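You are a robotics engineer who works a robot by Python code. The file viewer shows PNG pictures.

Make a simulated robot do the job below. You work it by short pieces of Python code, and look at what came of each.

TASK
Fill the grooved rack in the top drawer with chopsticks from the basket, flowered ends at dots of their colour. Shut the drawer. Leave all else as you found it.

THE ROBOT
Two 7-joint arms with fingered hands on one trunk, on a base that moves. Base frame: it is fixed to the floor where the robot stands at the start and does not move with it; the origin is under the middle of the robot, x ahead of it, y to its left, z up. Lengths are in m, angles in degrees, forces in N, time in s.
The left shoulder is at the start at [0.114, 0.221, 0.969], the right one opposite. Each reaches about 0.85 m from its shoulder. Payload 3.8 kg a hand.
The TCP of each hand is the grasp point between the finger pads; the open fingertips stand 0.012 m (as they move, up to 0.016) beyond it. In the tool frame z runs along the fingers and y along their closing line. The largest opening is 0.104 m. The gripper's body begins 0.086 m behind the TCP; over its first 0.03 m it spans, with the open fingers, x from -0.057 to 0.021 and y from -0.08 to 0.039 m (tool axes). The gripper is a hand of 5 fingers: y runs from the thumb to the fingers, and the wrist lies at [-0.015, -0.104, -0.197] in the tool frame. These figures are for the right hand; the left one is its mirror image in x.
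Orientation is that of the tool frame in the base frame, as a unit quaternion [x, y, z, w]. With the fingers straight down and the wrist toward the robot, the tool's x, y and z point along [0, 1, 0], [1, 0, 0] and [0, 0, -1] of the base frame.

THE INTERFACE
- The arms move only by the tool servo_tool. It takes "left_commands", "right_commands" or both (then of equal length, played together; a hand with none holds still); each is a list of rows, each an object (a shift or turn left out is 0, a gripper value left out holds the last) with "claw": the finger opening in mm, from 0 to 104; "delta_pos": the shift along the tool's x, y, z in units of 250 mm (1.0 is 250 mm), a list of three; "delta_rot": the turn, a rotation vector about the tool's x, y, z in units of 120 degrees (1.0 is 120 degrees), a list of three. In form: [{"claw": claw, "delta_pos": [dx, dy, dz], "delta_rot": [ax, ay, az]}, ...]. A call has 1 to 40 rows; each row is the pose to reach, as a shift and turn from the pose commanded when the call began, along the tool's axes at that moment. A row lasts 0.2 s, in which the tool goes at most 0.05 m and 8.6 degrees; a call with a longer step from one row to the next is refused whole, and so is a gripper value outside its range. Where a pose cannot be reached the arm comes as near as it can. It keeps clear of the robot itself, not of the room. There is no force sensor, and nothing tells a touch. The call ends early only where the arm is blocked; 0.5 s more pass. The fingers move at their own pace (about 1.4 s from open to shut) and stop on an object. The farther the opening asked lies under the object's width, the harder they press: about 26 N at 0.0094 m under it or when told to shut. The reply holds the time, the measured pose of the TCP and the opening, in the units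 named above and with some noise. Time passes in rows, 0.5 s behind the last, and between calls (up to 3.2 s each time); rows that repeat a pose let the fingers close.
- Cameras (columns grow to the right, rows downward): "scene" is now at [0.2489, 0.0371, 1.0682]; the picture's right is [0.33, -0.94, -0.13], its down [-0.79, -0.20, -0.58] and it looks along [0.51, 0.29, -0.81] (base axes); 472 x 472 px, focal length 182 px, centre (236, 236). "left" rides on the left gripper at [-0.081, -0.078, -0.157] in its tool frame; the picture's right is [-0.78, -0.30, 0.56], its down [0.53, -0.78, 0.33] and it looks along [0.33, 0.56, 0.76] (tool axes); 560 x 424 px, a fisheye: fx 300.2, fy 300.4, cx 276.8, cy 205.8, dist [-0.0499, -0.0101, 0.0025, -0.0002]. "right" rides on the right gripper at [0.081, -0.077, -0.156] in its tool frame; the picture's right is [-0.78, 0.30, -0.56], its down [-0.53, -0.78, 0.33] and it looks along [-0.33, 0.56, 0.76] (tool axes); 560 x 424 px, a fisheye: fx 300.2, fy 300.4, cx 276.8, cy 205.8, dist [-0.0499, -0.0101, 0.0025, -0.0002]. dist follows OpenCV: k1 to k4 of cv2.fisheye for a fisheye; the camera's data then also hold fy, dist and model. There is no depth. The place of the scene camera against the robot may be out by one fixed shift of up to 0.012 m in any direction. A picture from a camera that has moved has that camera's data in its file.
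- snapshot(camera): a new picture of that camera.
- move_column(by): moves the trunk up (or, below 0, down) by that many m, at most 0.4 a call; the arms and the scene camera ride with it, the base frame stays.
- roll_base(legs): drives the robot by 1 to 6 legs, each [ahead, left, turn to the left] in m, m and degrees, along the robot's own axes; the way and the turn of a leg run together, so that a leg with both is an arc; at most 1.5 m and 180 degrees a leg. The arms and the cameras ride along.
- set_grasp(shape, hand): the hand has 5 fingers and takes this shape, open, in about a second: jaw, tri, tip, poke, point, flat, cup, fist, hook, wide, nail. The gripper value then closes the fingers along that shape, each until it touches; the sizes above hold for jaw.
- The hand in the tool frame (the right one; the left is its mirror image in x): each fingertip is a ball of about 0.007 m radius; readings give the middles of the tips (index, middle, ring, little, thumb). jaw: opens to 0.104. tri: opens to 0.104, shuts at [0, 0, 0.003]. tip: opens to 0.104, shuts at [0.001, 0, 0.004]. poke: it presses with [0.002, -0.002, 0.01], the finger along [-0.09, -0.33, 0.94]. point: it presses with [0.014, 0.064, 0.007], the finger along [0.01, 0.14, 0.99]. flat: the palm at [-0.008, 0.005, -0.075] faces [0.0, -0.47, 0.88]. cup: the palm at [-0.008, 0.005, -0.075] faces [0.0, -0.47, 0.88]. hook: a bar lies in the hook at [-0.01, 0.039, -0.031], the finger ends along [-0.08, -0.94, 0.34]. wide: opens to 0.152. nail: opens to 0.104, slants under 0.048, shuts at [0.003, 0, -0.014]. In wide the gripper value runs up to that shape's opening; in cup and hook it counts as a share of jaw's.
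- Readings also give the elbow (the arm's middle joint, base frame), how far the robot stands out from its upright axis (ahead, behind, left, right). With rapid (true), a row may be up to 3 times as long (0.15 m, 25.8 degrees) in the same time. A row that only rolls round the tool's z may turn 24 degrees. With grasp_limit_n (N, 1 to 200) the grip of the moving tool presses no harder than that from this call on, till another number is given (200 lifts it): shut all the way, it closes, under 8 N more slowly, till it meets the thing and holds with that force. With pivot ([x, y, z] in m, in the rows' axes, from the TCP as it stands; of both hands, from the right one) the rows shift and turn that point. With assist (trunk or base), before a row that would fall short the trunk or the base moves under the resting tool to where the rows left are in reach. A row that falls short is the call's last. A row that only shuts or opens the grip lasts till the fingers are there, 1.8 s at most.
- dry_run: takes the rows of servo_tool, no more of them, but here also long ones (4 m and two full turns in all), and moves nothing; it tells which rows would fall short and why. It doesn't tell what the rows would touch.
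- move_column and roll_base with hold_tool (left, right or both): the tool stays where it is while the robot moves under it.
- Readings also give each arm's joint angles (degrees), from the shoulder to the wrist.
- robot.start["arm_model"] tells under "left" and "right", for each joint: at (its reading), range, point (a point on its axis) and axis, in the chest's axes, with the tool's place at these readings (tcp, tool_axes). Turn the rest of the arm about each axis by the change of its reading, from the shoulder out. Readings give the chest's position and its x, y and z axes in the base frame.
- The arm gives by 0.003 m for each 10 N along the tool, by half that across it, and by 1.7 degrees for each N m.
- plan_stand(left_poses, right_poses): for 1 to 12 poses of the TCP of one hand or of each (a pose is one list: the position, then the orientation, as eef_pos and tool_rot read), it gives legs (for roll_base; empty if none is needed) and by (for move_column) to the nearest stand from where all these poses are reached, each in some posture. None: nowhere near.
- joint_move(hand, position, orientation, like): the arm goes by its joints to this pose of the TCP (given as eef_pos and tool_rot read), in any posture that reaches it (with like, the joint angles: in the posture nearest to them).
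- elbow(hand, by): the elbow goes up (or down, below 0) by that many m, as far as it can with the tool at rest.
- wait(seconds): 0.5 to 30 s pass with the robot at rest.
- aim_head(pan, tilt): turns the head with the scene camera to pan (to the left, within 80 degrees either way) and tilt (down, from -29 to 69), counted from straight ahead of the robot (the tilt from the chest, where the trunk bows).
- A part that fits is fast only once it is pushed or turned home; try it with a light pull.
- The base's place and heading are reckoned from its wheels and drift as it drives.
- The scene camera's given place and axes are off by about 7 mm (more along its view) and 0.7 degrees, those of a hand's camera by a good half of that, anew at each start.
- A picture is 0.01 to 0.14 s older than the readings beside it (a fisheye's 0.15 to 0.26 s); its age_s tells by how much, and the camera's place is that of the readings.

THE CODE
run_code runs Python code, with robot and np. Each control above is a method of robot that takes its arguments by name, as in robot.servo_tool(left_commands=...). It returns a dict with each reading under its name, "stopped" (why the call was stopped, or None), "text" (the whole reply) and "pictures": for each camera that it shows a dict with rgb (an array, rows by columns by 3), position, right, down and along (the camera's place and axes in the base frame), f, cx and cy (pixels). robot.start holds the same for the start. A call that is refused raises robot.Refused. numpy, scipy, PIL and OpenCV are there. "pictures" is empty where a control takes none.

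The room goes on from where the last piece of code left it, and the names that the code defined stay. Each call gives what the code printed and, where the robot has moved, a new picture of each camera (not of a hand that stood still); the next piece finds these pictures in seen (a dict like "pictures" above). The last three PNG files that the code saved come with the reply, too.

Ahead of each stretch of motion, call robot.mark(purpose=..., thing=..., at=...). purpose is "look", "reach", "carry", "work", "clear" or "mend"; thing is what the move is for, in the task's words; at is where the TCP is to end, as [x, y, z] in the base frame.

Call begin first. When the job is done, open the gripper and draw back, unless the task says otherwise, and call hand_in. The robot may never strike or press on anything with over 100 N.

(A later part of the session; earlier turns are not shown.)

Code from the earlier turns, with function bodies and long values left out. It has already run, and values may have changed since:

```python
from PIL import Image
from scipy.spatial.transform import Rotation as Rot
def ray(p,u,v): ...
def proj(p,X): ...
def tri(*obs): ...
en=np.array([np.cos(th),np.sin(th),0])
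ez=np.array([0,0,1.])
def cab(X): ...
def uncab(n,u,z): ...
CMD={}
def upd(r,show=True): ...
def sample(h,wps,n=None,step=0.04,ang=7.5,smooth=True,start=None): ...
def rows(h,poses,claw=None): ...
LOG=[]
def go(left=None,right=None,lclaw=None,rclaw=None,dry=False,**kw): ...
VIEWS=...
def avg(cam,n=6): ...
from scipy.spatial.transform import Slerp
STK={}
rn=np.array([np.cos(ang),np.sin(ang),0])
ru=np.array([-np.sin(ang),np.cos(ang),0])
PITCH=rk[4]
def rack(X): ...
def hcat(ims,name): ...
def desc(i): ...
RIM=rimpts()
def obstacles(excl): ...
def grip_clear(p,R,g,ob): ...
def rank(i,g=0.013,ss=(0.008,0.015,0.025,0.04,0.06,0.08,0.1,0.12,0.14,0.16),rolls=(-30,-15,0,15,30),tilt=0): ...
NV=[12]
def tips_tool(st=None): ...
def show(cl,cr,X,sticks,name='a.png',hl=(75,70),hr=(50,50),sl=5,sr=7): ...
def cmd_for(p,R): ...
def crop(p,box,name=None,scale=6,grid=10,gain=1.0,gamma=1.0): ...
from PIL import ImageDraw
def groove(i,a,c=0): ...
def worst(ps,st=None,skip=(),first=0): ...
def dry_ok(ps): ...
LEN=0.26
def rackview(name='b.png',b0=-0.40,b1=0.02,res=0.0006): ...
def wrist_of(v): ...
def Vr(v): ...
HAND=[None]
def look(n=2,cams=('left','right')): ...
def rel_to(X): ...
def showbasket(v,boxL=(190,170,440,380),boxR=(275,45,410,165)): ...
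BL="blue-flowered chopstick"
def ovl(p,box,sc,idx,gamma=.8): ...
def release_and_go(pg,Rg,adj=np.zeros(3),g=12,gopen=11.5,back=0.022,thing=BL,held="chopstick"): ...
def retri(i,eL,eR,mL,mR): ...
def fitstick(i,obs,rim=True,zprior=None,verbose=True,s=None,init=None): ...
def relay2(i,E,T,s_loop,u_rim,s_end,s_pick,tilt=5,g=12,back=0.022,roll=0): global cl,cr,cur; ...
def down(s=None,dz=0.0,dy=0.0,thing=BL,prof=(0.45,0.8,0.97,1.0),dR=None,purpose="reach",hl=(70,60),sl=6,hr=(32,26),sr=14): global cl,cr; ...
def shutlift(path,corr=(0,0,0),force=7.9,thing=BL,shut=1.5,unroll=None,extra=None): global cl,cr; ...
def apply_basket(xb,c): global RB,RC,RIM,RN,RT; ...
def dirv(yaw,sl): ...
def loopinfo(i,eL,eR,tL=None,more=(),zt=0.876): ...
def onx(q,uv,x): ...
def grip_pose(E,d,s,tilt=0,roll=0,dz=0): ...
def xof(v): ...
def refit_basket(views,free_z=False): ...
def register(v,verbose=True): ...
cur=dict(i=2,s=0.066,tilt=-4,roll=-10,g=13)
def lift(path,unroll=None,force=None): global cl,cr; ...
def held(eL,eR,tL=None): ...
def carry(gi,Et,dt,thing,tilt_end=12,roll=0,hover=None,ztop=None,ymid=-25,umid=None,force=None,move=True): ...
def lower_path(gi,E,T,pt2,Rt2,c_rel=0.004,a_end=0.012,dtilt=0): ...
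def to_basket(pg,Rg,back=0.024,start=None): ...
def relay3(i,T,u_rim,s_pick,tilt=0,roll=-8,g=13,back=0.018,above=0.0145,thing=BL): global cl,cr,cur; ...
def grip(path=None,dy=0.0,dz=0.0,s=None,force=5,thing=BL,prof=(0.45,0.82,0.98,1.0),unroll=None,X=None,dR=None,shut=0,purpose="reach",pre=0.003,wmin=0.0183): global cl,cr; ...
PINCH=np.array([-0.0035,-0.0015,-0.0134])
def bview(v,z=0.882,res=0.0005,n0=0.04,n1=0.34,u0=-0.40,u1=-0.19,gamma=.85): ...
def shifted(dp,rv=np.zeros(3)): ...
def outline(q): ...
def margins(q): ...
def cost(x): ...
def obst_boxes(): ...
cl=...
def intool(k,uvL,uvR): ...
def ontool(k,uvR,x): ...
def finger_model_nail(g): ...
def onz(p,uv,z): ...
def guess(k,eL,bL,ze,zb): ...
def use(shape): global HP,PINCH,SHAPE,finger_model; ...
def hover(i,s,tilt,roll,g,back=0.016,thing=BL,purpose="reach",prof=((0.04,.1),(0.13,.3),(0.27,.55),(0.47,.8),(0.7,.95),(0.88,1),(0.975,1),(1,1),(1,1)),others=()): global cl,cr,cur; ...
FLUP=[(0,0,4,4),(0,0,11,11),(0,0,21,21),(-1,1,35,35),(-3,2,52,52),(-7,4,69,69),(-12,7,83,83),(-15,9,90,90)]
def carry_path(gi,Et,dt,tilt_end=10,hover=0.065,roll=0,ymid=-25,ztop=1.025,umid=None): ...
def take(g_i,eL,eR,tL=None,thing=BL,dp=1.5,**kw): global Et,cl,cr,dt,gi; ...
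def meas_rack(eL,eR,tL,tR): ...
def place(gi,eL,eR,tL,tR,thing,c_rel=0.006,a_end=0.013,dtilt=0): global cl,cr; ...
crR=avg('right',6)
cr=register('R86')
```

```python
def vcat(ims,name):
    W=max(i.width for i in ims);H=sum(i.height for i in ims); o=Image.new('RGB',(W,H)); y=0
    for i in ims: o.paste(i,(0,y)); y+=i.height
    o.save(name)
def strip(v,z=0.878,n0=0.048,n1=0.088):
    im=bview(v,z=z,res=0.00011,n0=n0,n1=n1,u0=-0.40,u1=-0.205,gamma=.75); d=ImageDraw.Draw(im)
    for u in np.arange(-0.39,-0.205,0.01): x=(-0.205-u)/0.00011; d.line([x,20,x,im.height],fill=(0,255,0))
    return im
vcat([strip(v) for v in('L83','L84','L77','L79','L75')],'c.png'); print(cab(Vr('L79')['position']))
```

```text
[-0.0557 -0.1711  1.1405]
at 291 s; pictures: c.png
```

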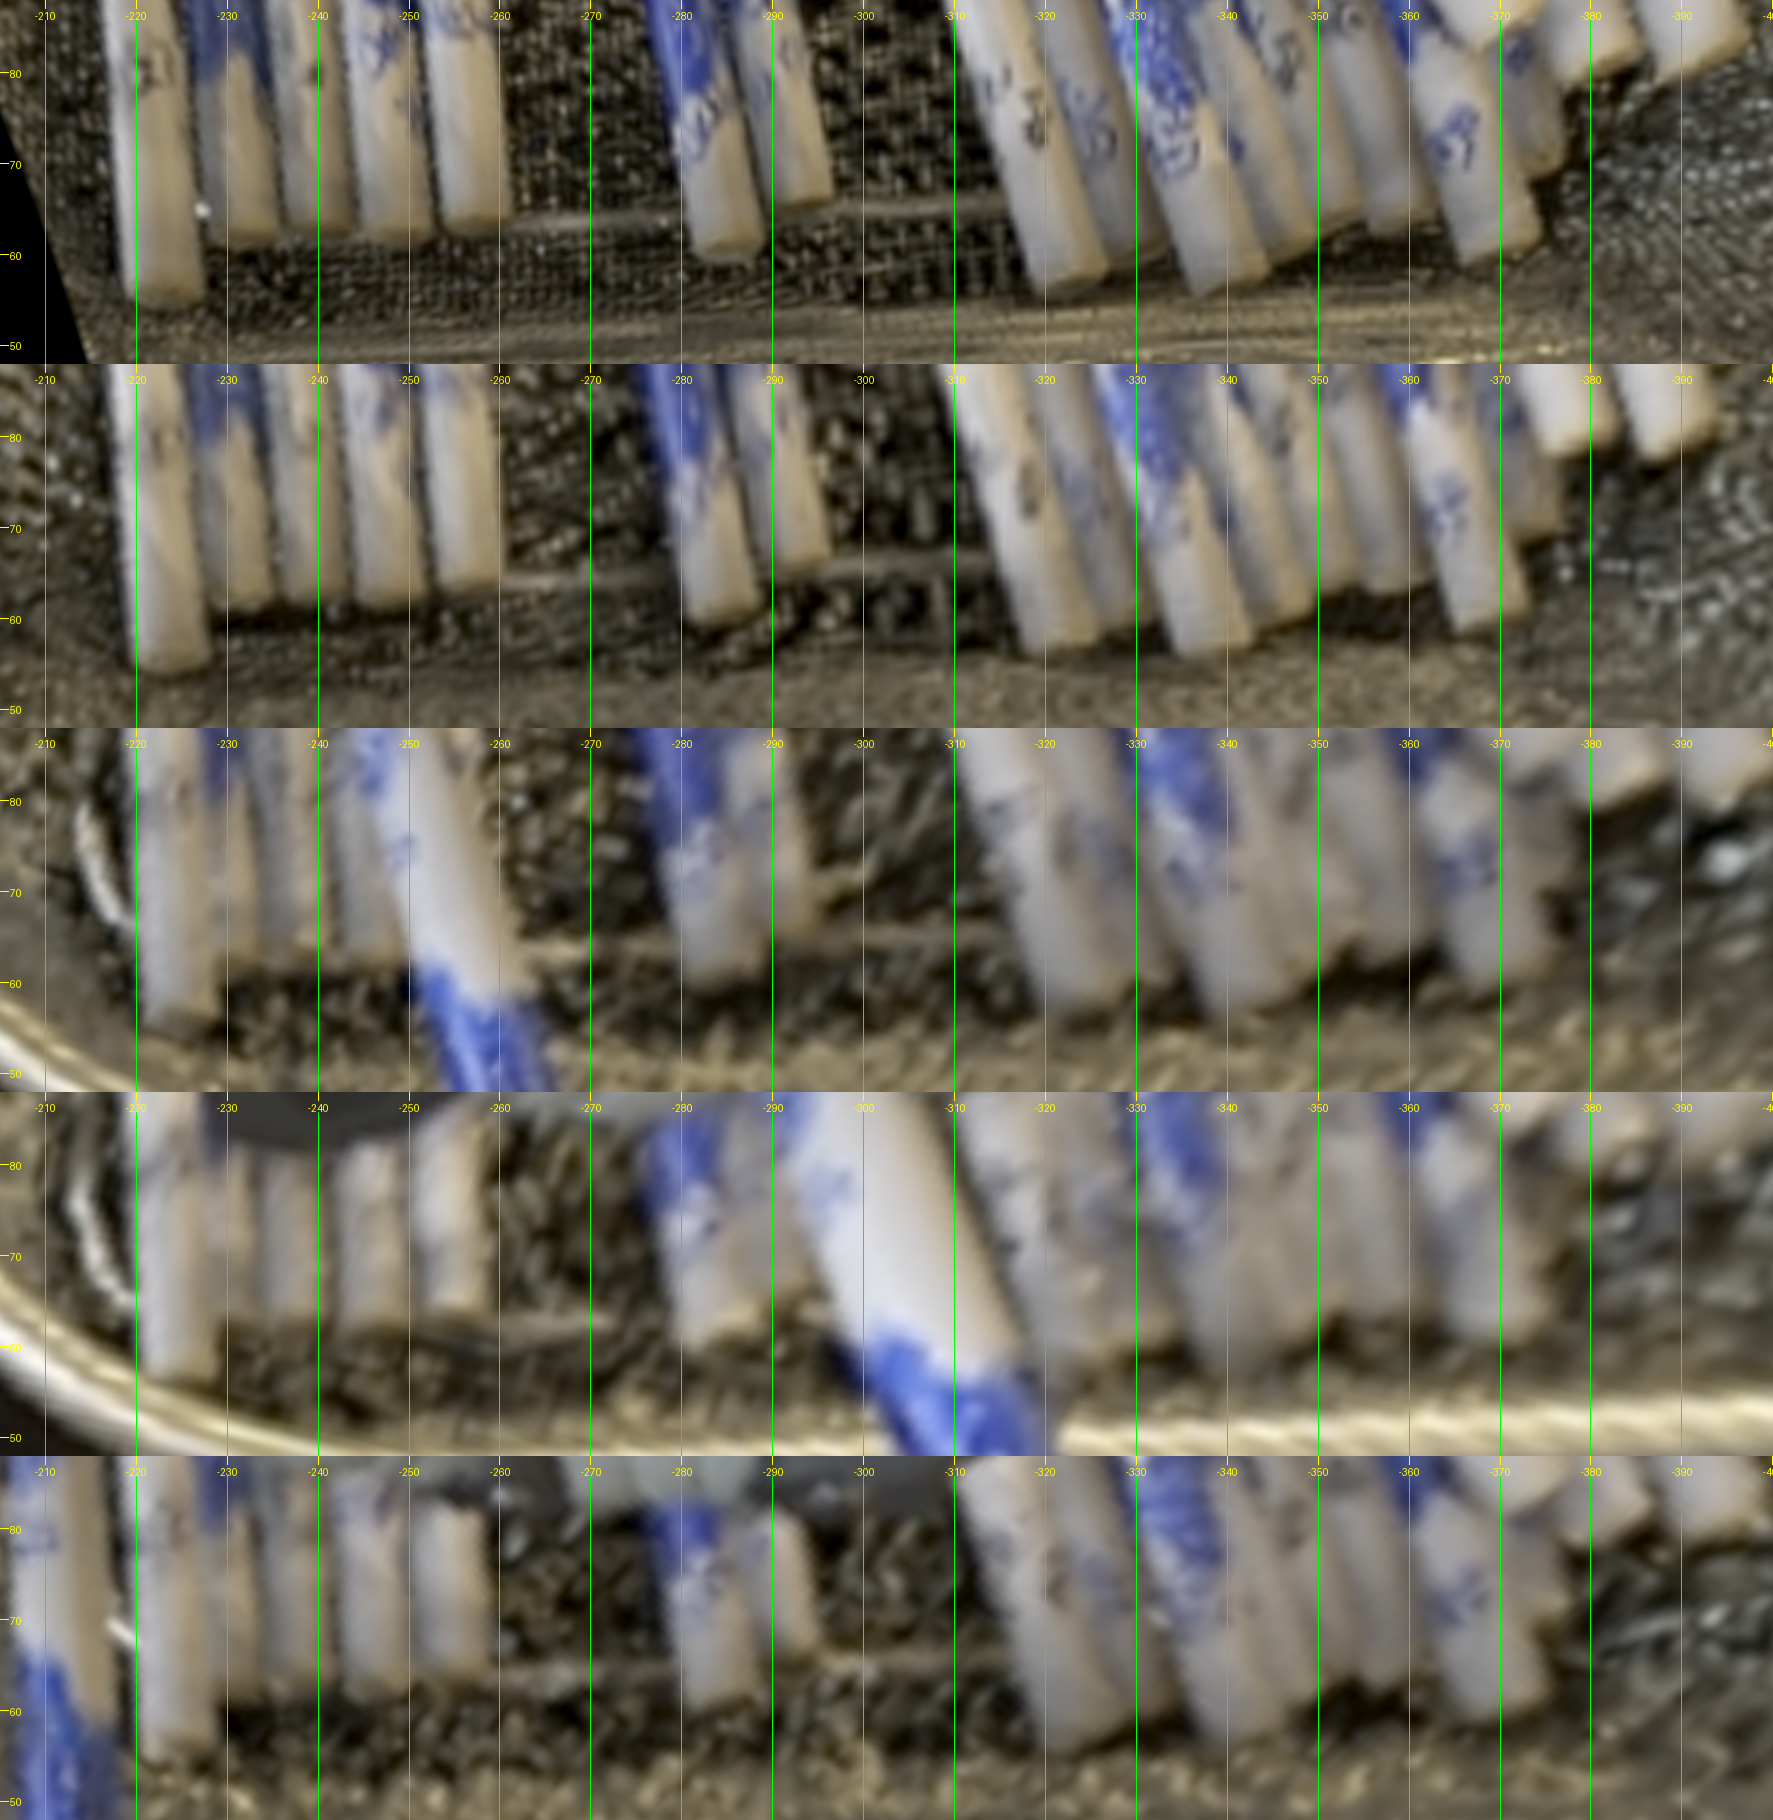

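```python
def srad(s): return 0.0041-0.002*s/LEN
q83,q84=Vr('L83'),Vr('L84')
def guess(k,q,eL,bL,ze,zb):
    E,B=onz(q,eL,ze),onz(q,bL,zb); STK[k]=(E,(B-E)/np.linalg.norm(B-E))
for k in list(STK):
    if k!=11: del STK[k]
NM={'C2':11}
for j,(k,eL,bL,ze,zb) in enumerate([('C3',(424,139),(321,190),.892,.8865),('C4',(423,124),(322,178),.894,.887),('C5',(459,202),(338,244),.886,.884),('D1',(457,233),(337,266),.881,.879),('B2',(455,220),(336,255),.879,.877),
   ('B3',(455,192),(337,235),.879,.877),('D2',(450,183),(337,226),.877,.876),('D3',(448,169),(337,217),.878,.877),('B7',(453,151),(340,205),.883,.880),
   ('P1',(442,301),(321,305),.8768,.8758),('P2',(435.5,287),(319,293),.875,.8743),('A5',(426,351),(311,333),.875,.8743),('A4',(424,365.5),(309,345),.875,.8743),('A3',(418,379),(306,356),.875,.8743),('A2',(415.5,392),(303,365),.875,.8743),('A1',(419,408),(305,375),.881,.879)]):
    NM[k]=20+j; guess(20+j,q83,eL,bL,ze,zb)
fitstick(11,[(q84,428,179.5,0),(cr,315,133.5,0),(q83,307,222,0.085),(q84,352,222.5,0.085),(cr,332,100.5,0.085),(Vr('L82'),186,346,LEN),(cr,355,57,LEN),(cr,341,82,None),(q83,250,254,None)],rim=False,s=0.1)
print(NM)
for k,i in NM.items(): print(k,end=' '); desc(i)
rank(11,0.010,(0.07,0.08,0.09,0.1,0.11),(-10,-5,0,5,10),12)
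hcat([ovl(q83,(190,105,470,424),2.9,list(STK)),ovl(cr,(250,35,390,152),7.6,list(STK),1.0)],'b.png')
```

```text
11 [ 0.0881 -0.3633  0.8896] yaw 26.7 slope 0.3 tip [ 0.3203 -0.2464  0.8881]
 chi 1.51 moved [ 1.8  0.  -1.8] rel [ 0.2885  0.3484 -0.1292]
{'C2': 11, 'C3': 20, 'C4': 21, 'C5': 22, 'D1': 23, 'B2': 24, 'B3': 25, 'D2': 26, 'D3': 27, 'B7': 28, 'P1': 29, 'P2': 30, 'A5': 31, 'A4': 32, 'A3': 33, 'A2': 34, 'A1': 35}
C2 11 [ 0.0881 -0.3633  0.8896] yaw 26.7 slope 0.3 tip [ 0.3203 -0.2464  0.8881]
C3 20 [ 0.0752 -0.3734  0.892 ] yaw 16.5 slope 3.7 tip [ 0.324  -0.2997  0.8752]
C4 21 [ 0.0749 -0.3822  0.894 ] yaw 16.2 slope 4.7 tip [ 0.3237 -0.3097  0.8728]
C5 22 [ 0.0548 -0.3374  0.886 ] yaw 17.4 slope 1.4 tip [ 0.3028 -0.2594  0.8798]
D1 23 [ 0.0563 -0.3221  0.881 ] yaw 16.7 slope 1.4 tip [ 0.3053 -0.2475  0.8748]
B2 24 [ 0.0587 -0.3295  0.879 ] yaw 16.4 slope 1.3 tip [ 0.3081 -0.2563  0.8729]
B3 25 [ 0.0596 -0.3452  0.879 ] yaw 17.3 slope 1.3 tip [ 0.3077 -0.2678  0.8731]
D2 26 [ 0.0636 -0.3513  0.877 ] yaw 17.5 slope 0.7 tip [ 0.3116 -0.2733  0.874 ]
D3 27 [ 0.0647 -0.3596  0.878 ] yaw 18.9 slope 0.7 tip [ 0.3107 -0.2755  0.875 ]
B7 28 [ 0.0597 -0.3682  0.883 ] yaw 19.1 slope 2.0 tip [ 0.3053 -0.2833  0.8741]
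P1 29 [ 0.0608 -0.286   0.8768] yaw 11.0 slope 0.7 tip [ 0.3161 -0.2366  0.8738]
P2 30 [ 0.067 -0.293  0.875] yaw 10.6 slope 0.5 tip [ 0.3225 -0.2452  0.8729]
A5 31 [ 0.064  -0.2569  0.875 ] yaw 6.4 slope 0.5 tip [ 0.3224 -0.2279  0.8729]
A4 32 [ 0.0627 -0.2484  0.875 ] yaw 6.8 slope 0.5 tip [ 0.3208 -0.2176  0.873 ]
A3 33 [ 0.0637 -0.2397  0.875 ] yaw 7.0 slope 0.5 tip [ 0.3217 -0.2078  0.8729]
A2 34 [ 0.0625 -0.2314  0.875 ] yaw 6.6 slope 0.4 tip [ 0.3208 -0.2015  0.873 ]
A1 35 [ 0.0549 -0.2248  0.881 ] yaw 5.3 slope 1.3 tip [ 0.3137 -0.2006  0.8752]
stick 11 rolls (-10, -5, 0, 5, 10)
  s 0.07  -5.5(20)  -4.2(20)  -3.5(20)  -2.8(20)  -1.9(20)
  s 0.08  -3.7(20)  -2.6(20)  -1.6(20)  -0.9(20)  -0.3(22)
  s 0.09  -2.0(20)  -1.0(20)  -0.4(22)  -1.1(22)  -1.5(22)
  s 0.1  -0.3(20)  -0.6(22)  -1.5(22)  -2.2(22)  -2.8(22)
  s 0.11  -0.4(22)  -1.4(22)  -2.3(22)  -3.1(22)  -3.8(22)
at 291 s; pictures: b.png
```

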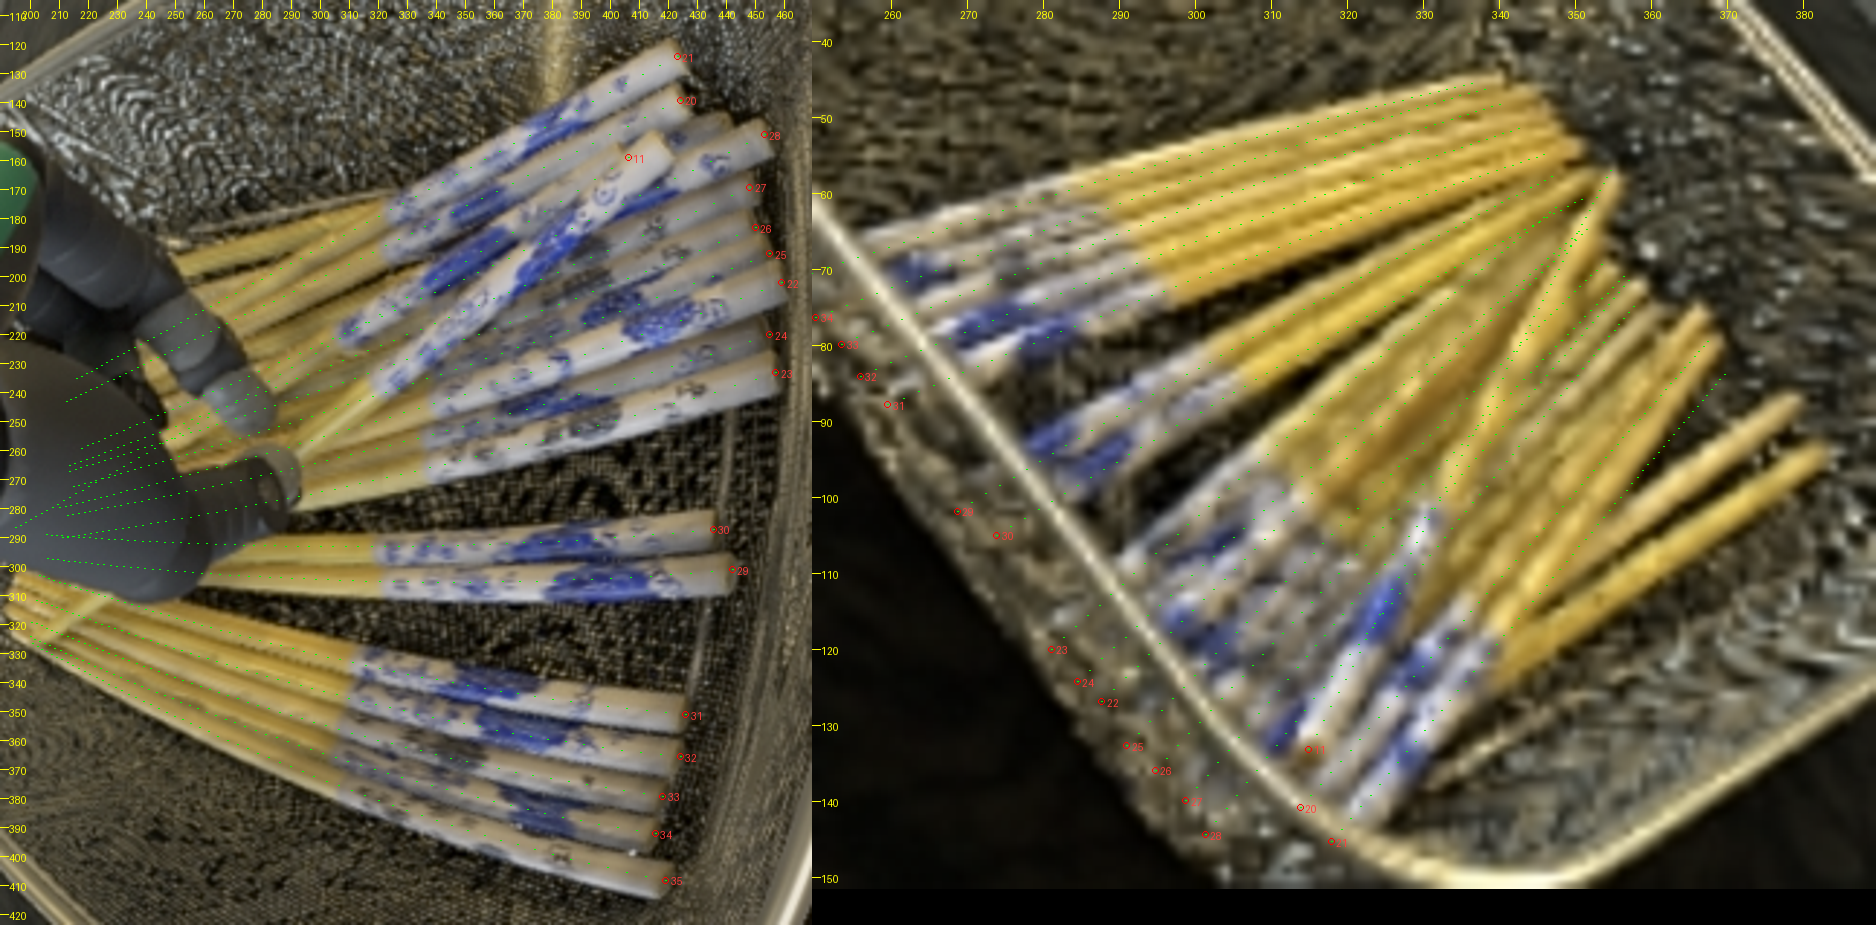

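```python
def to_floor(pg,Rg,back,start):
    p0,R0=start; c0=cab(p0); pp,Rp=cmd_for(pg-back*Rg.apply([0,0,1]),Rg); c1=cab(pp); sl=Slerp([0,1],Rot.concatenate([R0,Rp])); dz=PINCH[2]-0.003; U=lambda f:c0[1]+(c1[1]-c0[1])*f
    a=[(p0+ez*0.007,R0),(p0+ez*0.02-en*0.002,R0)]
    w=[(uncab(-0.13,U(0.12),0.795+dz),sl(0.08)),(uncab(-0.11,U(0.42),0.91+dz),sl(0.3)),(uncab(-0.025,U(0.75),0.99+dz),sl(0.62)),(uncab(c1[0]-0.04,U(0.96),0.975+dz),sl(0.93)),(uncab(c1[0]-0.008,c1[1],c1[2]+0.028),Rp),(pp,Rp)]
    b=sample('left',w,step=0.044,ang=7.5,start=a[-1]); pl=b[-2][0]
    return a+b[:-1]+[(pl+(pp-pl)*f,Rp) for f in(0.6,0.9,0.985,1,1)]
def next_floor(i,s,tilt,roll,g=10,adj=np.zeros(3),back=0.016,others=(),heldname=BL,thing=BL,gopen=11.5,pose=None):
    global cl,cr,cur
    cur=dict(i=i,s=s,tilt=tilt,roll=roll,g=g); pg,Rg=pose or grip_pose(*STK[i],s,tilt,roll); print('room',grip_clear(pg,Rg,g/1000,obstacles([i])))
    p0,R0=CMD['left']; st=(p0+adj,R0); pre=[(p0+adj*0.7,R0),st] if np.linalg.norm(adj)>0.0004 else []
    ps=to_floor(pg,Rg,back,st); wo=worst(ps[2:],skip=('basket',)); rc=min(grip_clear(p,R,g/1000,(RIM,np.full(len(RIM),0.003),np.zeros(len(RIM),int)))[0] for p,R in ps); print(wo[:3],'rim %.3f'%rc)
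    if wo[0][1]<0.008 or rc<0.004: print('TOO CLOSE, not moved'); return False
    if not dry_ok(pre+[st]+ps+[cmd_for(pg,Rg)]): return False
    if heldname:
        robot.mark(purpose="clear",thing=heldname,at=list(st[0])); r=robot.servo_tool(left_commands=rows('left',pre+[st],[None]*len(pre)+[gopen])); upd(r,False); CMD['left']=st
    robot.mark(purpose="reach",thing=thing,at=list(pg)); go(left=ps,lclaw=[None]*3+[16]*5+[g]*(len(ps)-8) if abs(g-gopen)<3.1 and g!=gopen else [None]*3+[g]*(len(ps)-3)); print(tips_tool())
    cl,cr=look(3); X=STK[i][0]+STK[i][1]*s; show(cl,cr,X,[STK[j] for j in (i,)+tuple(others)],hl=(90,80),sl=5.2,hr=(38,36),sr=12); print(rel_to(X)); return True
next_floor(11,0.097,13,-3,g=10,gopen=10,adj=-0.0024*rn+0.0018*ru-0.006*ez,others=(20,22))
rackview('b.png')
```

```text
room (np.float64(-0.0006576167667119975), np.int64(22))
[('h-counter', 0.035), ('h-front', 0.058), ('h-side', 0.068)] rim 0.039
t 297.4 stopped None
  left [0.7386, 0.0929, 0.9105] [0.939, 0.326, 0.097, -0.06] gap 0.0103 q [50.8, 14.5, -23.5, 54.1, 37.9, -62.7, -40.5] elb [0.3401, 0.2341, 1.0981]
  right [0.4721, -0.1025, 1.0183] [0.402, 0.91, -0.034, -0.091] gap 0.1038 q [83.4, 44.1, -86.6, 109.1, -97.6, 59.4, -162.7] elb [0.2395, -0.4477, 1.2294]
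  err left [0.29   1.0573 1.4717] 0.25
[[-0.0009  0.0114  0.0038]
 [-0.0012 -0.0129  0.0025]]
L87 rim 42 0.18 dots 0 0.00 tcp shift [-0.9 -1.1  0.7]
R87 rim 75 0.31 dots 20 0.12 tcp shift [-2.5  0.3  0.1]
[-0.0004 -0.0014  0.0192]
at 297 s; pictures: scene, left, a.png, b.png
```

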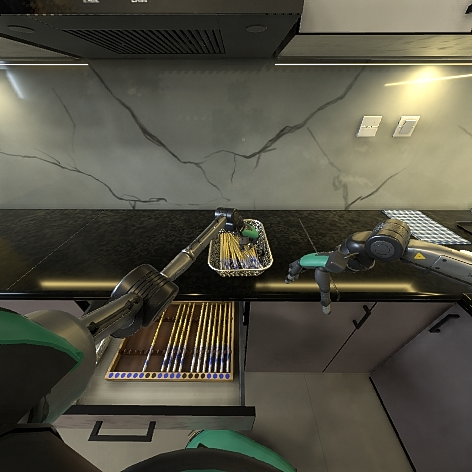

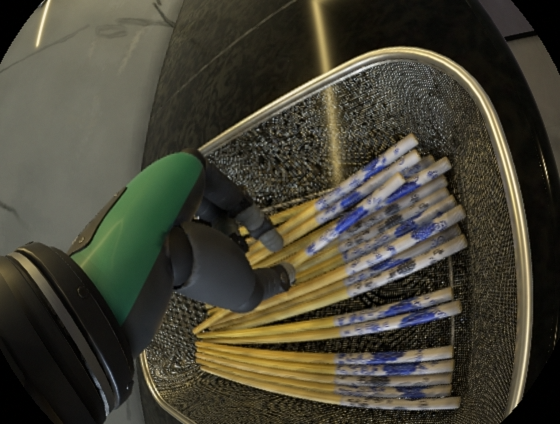

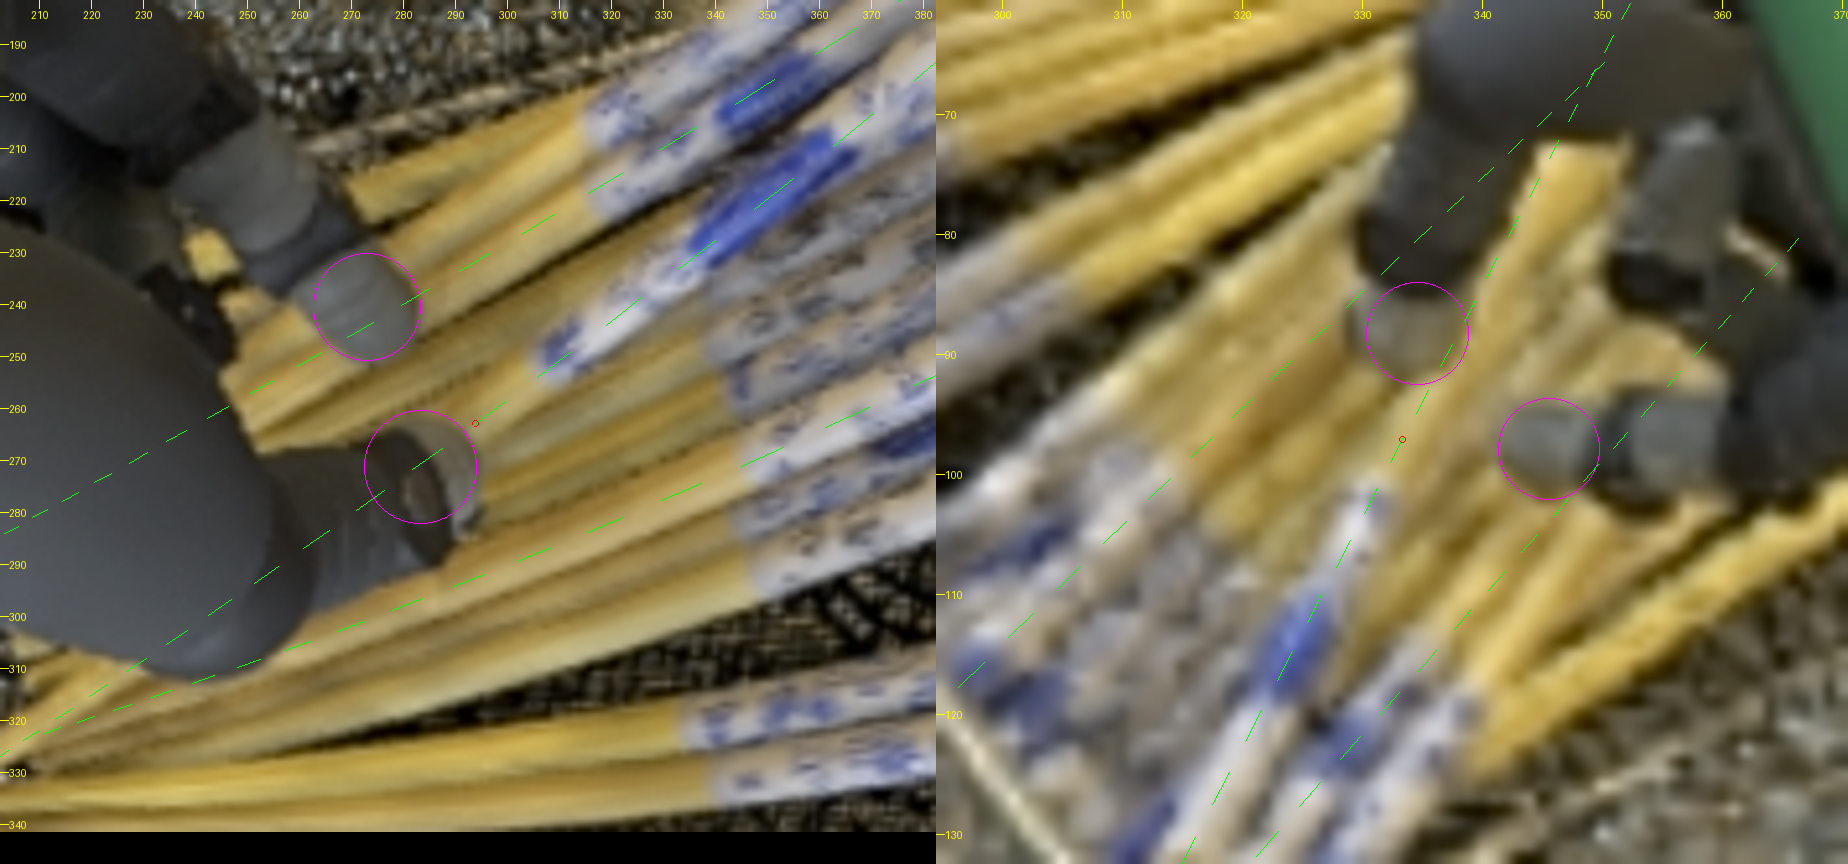

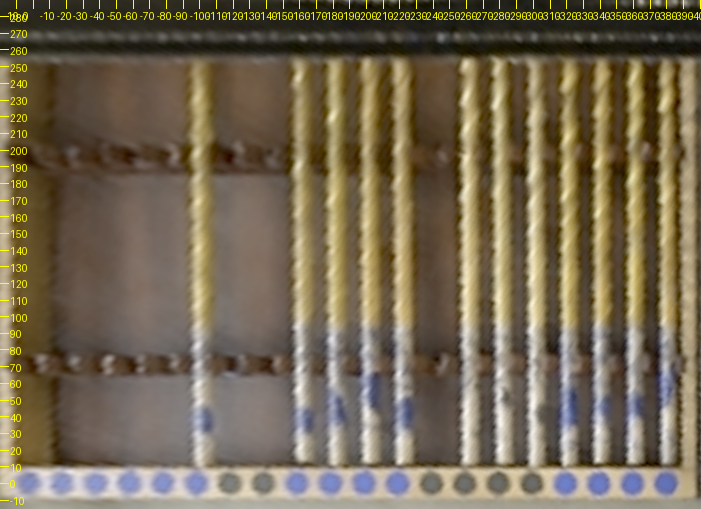

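```python
ok=grip(FLUP,dy=0.0004,dz=0.0003,force=5.5,shut=1.5,wmin=0.0155,unroll=0); print(ok)
```

```text
rel [-0.0004 -0.001   0.0195]
rest [ 0.3 -1.1  4. ]
t 300.5 stopped None
  left [0.7402, 0.0978, 0.8911] [0.939, 0.326, 0.097, -0.06] gap 0.0057 q [50.6, 14.0, -23.3, 50.5, 38.5, -59.8, -42.9] elb [0.3377, 0.2294, 1.0956]
  right [0.472, -0.1023, 1.0184] [0.402, 0.91, -0.034, -0.091] gap 0.1038 q [83.4, 44.1, -86.6, 109.1, -97.6, 59.4, -162.7] elb [0.2395, -0.4477, 1.2294]
  err left [0.3685 1.0844 2.0115] 0.25
short by [-0.2  0.9 -0.5] tips [[-0.0005  0.0085  0.0043]
 [ 0.0005 -0.0088  0.0021]] apart 0.0175
t 302.7 stopped None
  left [0.7228, 0.1052, 0.9813] [0.939, 0.326, 0.098, -0.059] gap 0.0003 q [50.6, 18.8, -21.7, 67.3, 38.7, -73.8, -35.7] elb [0.3375, 0.2549, 1.1004]
  right [0.4721, -0.1024, 1.0183] [0.402, 0.91, -0.034, -0.091] gap 0.1038 q [83.4, 44.1, -86.6, 109.1, -97.5, 59.4, -162.7] elb [0.2395, -0.4477, 1.2294]
  err left [-0.4881  2.7997  2.2115] 0.21
[[-0.0017  0.0029  0.004 ]
 [-0.0003 -0.0046  0.0031]]
L88 rim 73 0.23 dots 0 0.00 tcp shift [-1.2 -0.2 -0.6]
R88 rim 89 0.24 dots 20 0.12 tcp shift [-2.6  0.4  0.2]
True
at 303 s; pictures: scene, left, a.png
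```

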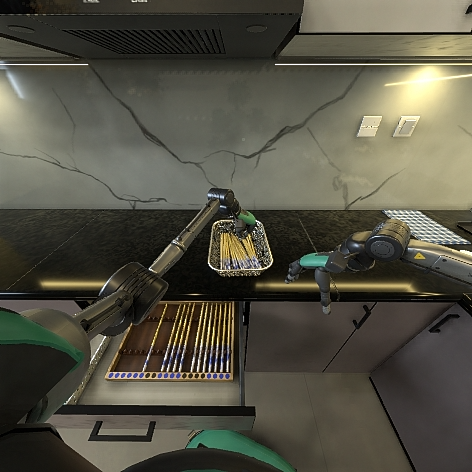

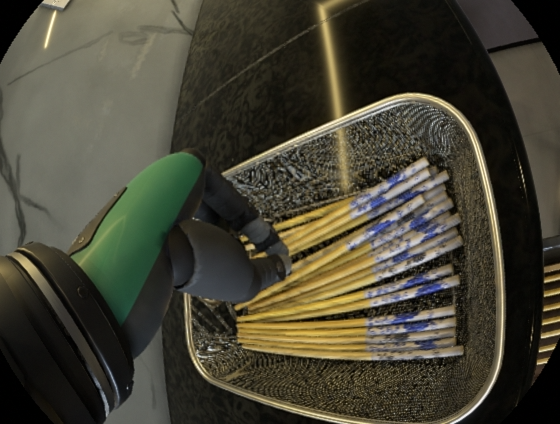

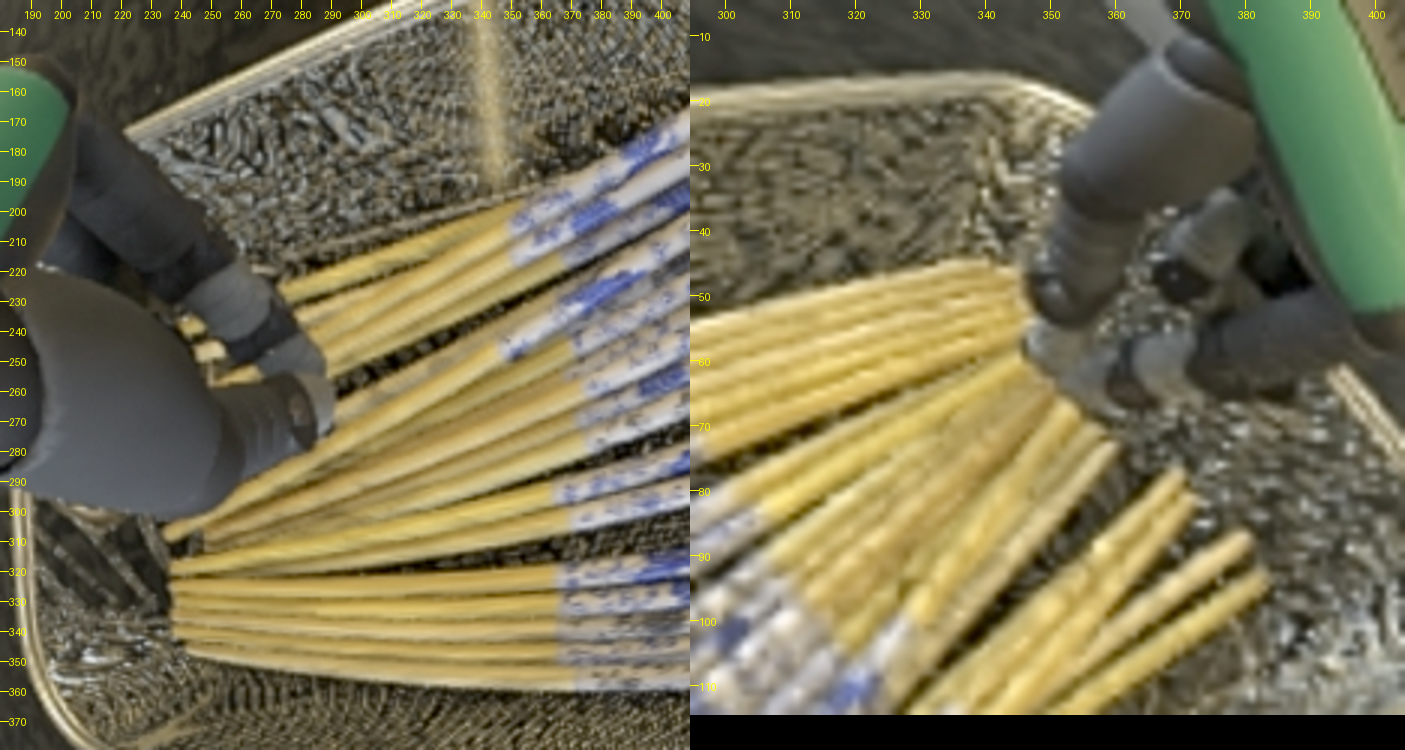

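```python
hcat([bview('L87',0.882,0.0003),bview('L88',0.882,0.0003)],'a.png')
hcat([bview('R87',0.882,0.0003),bview('R88',0.882,0.0003)],'b.png')
```

```text
at 303 s; pictures: a.png, b.png
```

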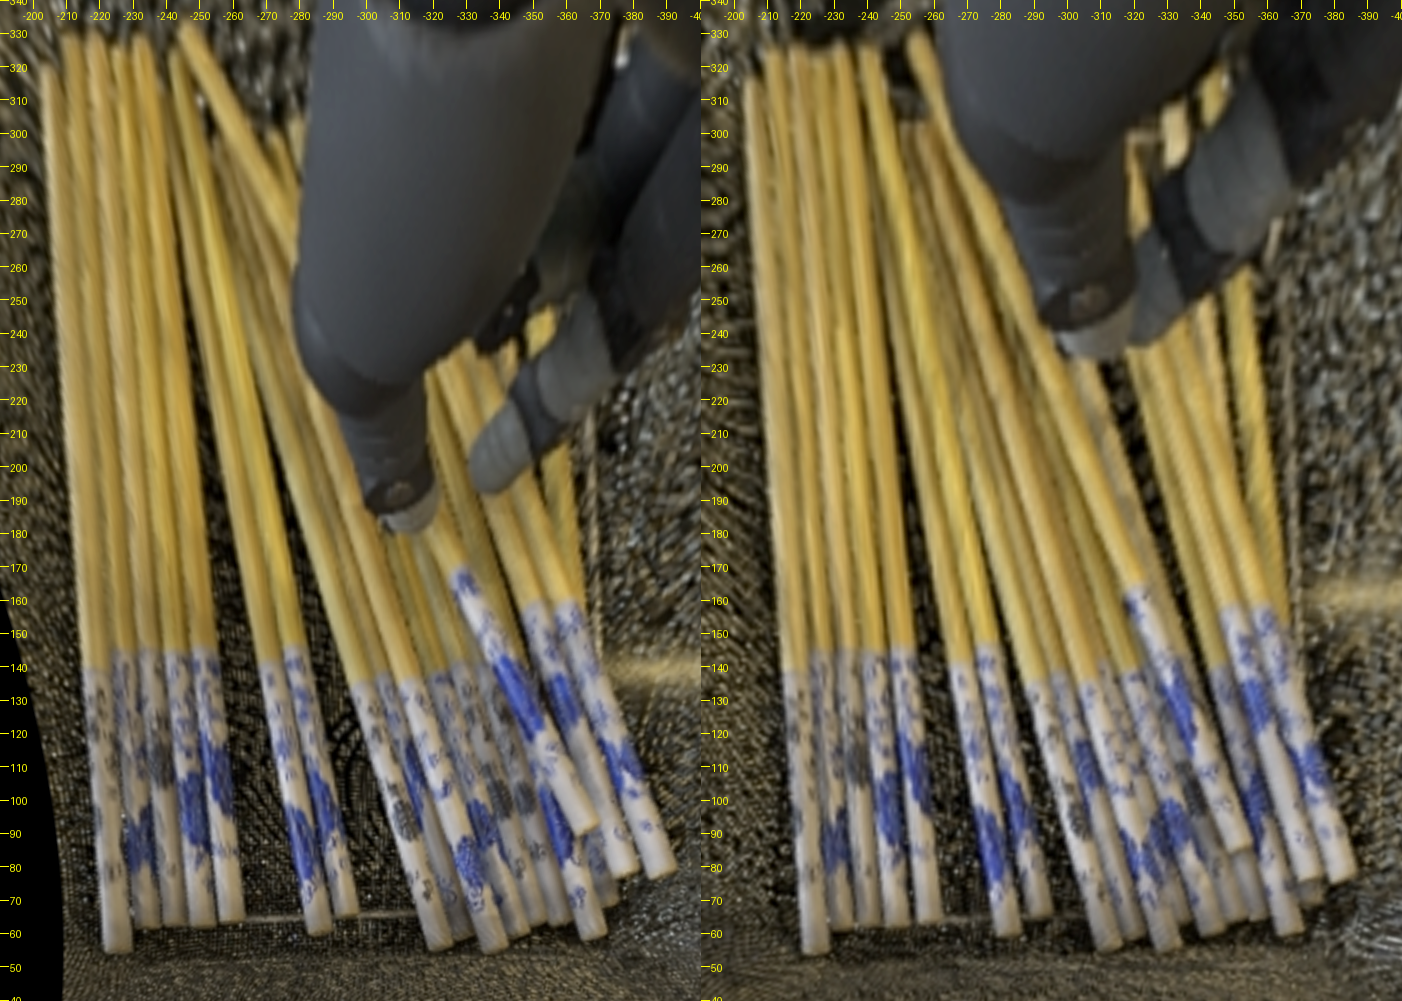

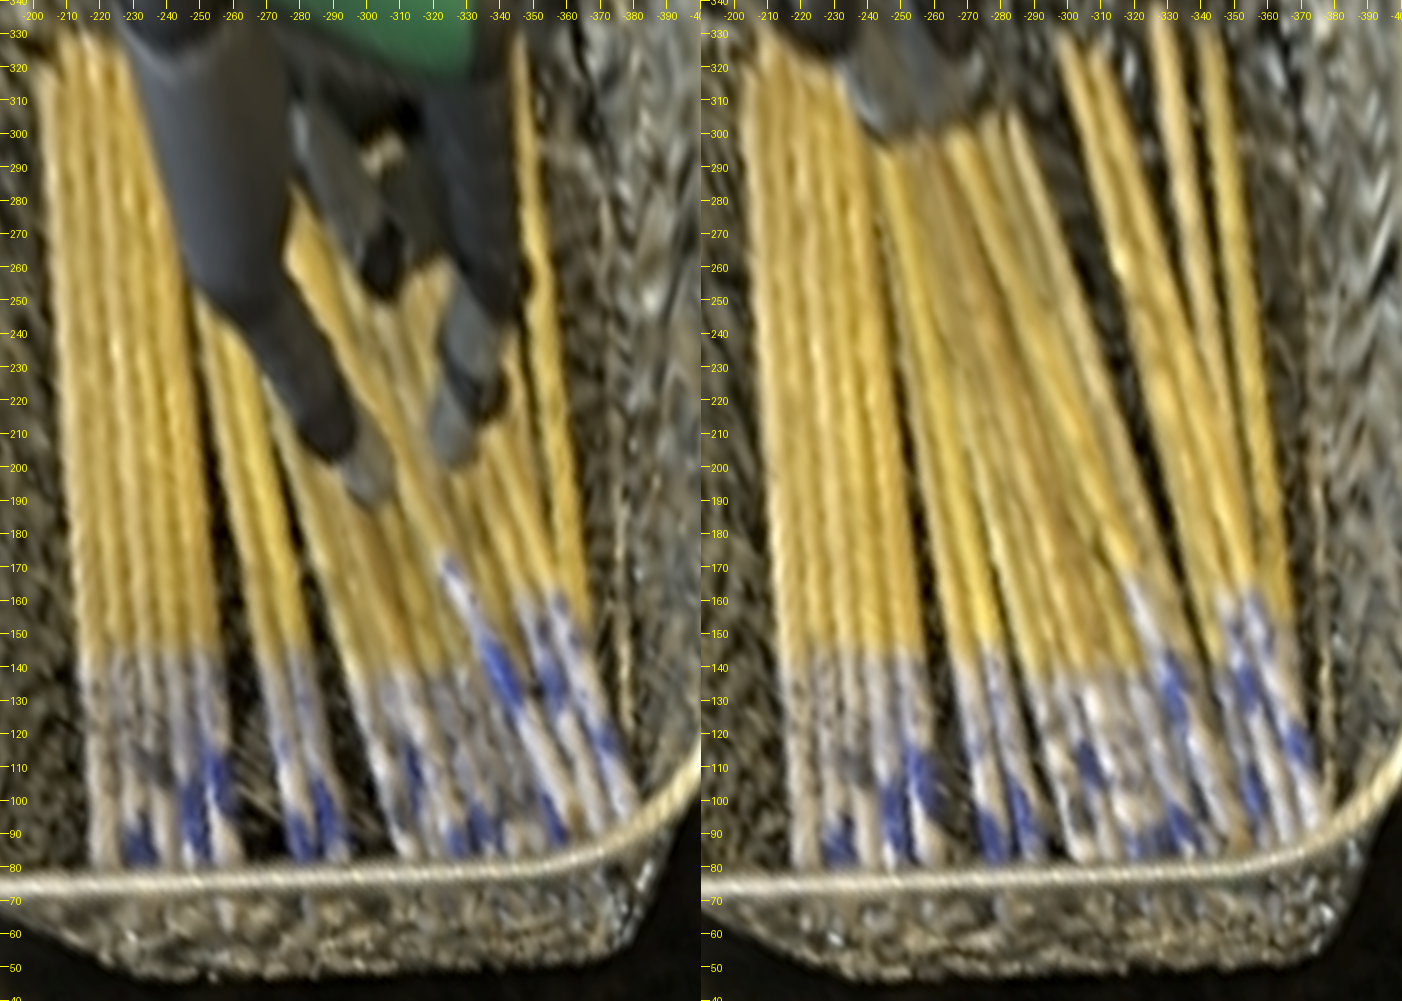

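```python
for k,r in enumerate(LOG):
    if 'left_fingertips' in r:
        t=np.array(r['left_fingertips'])[[0,4]]
        w=np.linalg.norm(t[0]-t[1])
        if k>60: print(k,r['clock'],r['left_shape'],r['left_finger_gap'],np.round(t*1000,1).tolist(),'%.1f'%(w*1000),'z',r['left_eef_pos'][2])
```

```text
61 228.4 nail 0.0039 [[-4.8, 8.0, -14.3], [-3.2, -11.0, -16.6]] 19.2 z 0.728
62 230.5 nail 0.0045 [[-4.8, 8.0, -14.3], [-3.2, -11.0, -16.6]] 19.2 z 0.6851
63 235.9 nail 0.014 [[-2.9, 13.7, -14.6], [-3.5, -14.3, -15.6]] 28.0 z 0.9403
64 238.1 nail 0.0048 [[-3.8, 8.4, -13.8], [-2.2, -11.2, -16.3]] 19.8 z 0.9269
65 240.0 nail 0.0038 [[-4.4, 8.3, -13.5], [-3.3, -11.3, -15.9]] 19.8 z 0.9838
66 244.2 nail 0.0035 [[-4.4, 8.3, -13.5], [-3.3, -11.3, -15.9]] 19.8 z 0.7302
67 246.0 nail 0.0034 [[-4.6, 7.1, -13.3], [-3.3, -11.3, -15.9]] 18.6 z 0.6889
68 251.3 nail 0.0129 [[-2.6, 14.5, -13.6], [-1.3, -14.1, -13.4]] 28.6 z 0.9403
69 253.4 nail 0.0051 [[-4.4, 6.6, -14.2], [-3.7, -10.5, -16.6]] 17.3 z 0.9213
70 255.3 nail 0.0001 [[-5.0, 2.7, -14.0], [-1.9, -8.7, -16.4]] 12.1 z 0.9821
71 259.0 nail 0.012 [[-2.9, 12.5, -12.8], [-1.6, -14.0, -14.6]] 26.6 z 0.9396
72 260.2 nail 0.012 [[-2.9, 12.5, -12.8], [-1.6, -14.0, -14.6]] 26.6 z 0.9233
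73 261.8 nail 0.0046 [[-4.7, 6.4, -14.1], [-3.6, -11.2, -15.5]] 17.7 z 0.9229
74 263.7 nail 0.0034 [[-4.7, 6.4, -14.1], [-1.9, -10.6, -16.2]] 17.4 z 0.9823
75 268.1 nail 0.0034 [[-4.7, 6.4, -14.1], [-4.7, -10.3, -15.2]] 16.7 z 0.7213
76 270.2 nail 0.0026 [[-3.8, 7.1, -13.4], [-3.9, -11.9, -15.0]] 19.1 z 0.6879
77 275.8 nail 0.0162 [[-2.9, 15.0, -13.7], [-3.0, -15.7, -14.5]] 30.7 z 0.9556
78 279.1 tip 0.0113 [[-0.4, 10.0, 2.6], [-0.1, -12.0, 1.8]] 22.0 z 0.9106
79 280.4 tip 0.0082 [[-1.1, 11.5, 3.7], [-0.1, -12.9, 2.6]] 24.4 z 0.8967
80 281.9 tip 0.0019 [[-0.8, 10.0, 4.1], [-0.3, -6.3, 2.8]] 16.4 z 0.8963
81 284.3 tip 0.0021 [[-0.8, 10.0, 4.1], [0.0, -7.7, 3.0]] 17.8 z 0.9866
82 289.7 tip 0.0037 [[-0.8, 10.0, 4.1], [-1.9, -7.0, 3.2]] 17.1 z 0.7298
83 291.4 tip 0.0037 [[-0.8, 10.0, 4.1], [-1.9, -7.0, 3.2]] 17.1 z 0.6974
84 297.4 tip 0.0103 [[-0.9, 11.4, 3.8], [-1.2, -12.9, 2.5]] 24.3 z 0.9105
85 298.6 tip 0.0105 [[-0.2, 10.8, 3.5], [-1.2, -12.9, 2.5]] 23.7 z 0.8953
86 300.5 tip 0.0057 [[-0.5, 8.5, 4.3], [0.5, -8.8, 2.1]] 17.5 z 0.8911
87 302.7 tip 0.0003 [[-1.7, 2.9, 4.0], [-0.3, -4.6, 3.1]] 7.7 z 0.9813
at 303 s; pictures: none, as the robot has not moved
```

```python
cl,cr=look(6)
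crop(cl,(330,145,480,310),'a.png',scale=9,grid=10,gamma=.8)
crop(cr,(235,45,395,175),'b.png',scale=10,grid=10,gamma=.8)
print(NV)
```

```text
L89 rim 72 0.23 dots 0 0.00 tcp shift [-1.2 -0.2 -0.6]
R89 rim 89 0.25 dots 20 0.12 tcp shift [-2.6  0.4  0.2]
[89]
at 303 s; pictures: a.png, b.png
```

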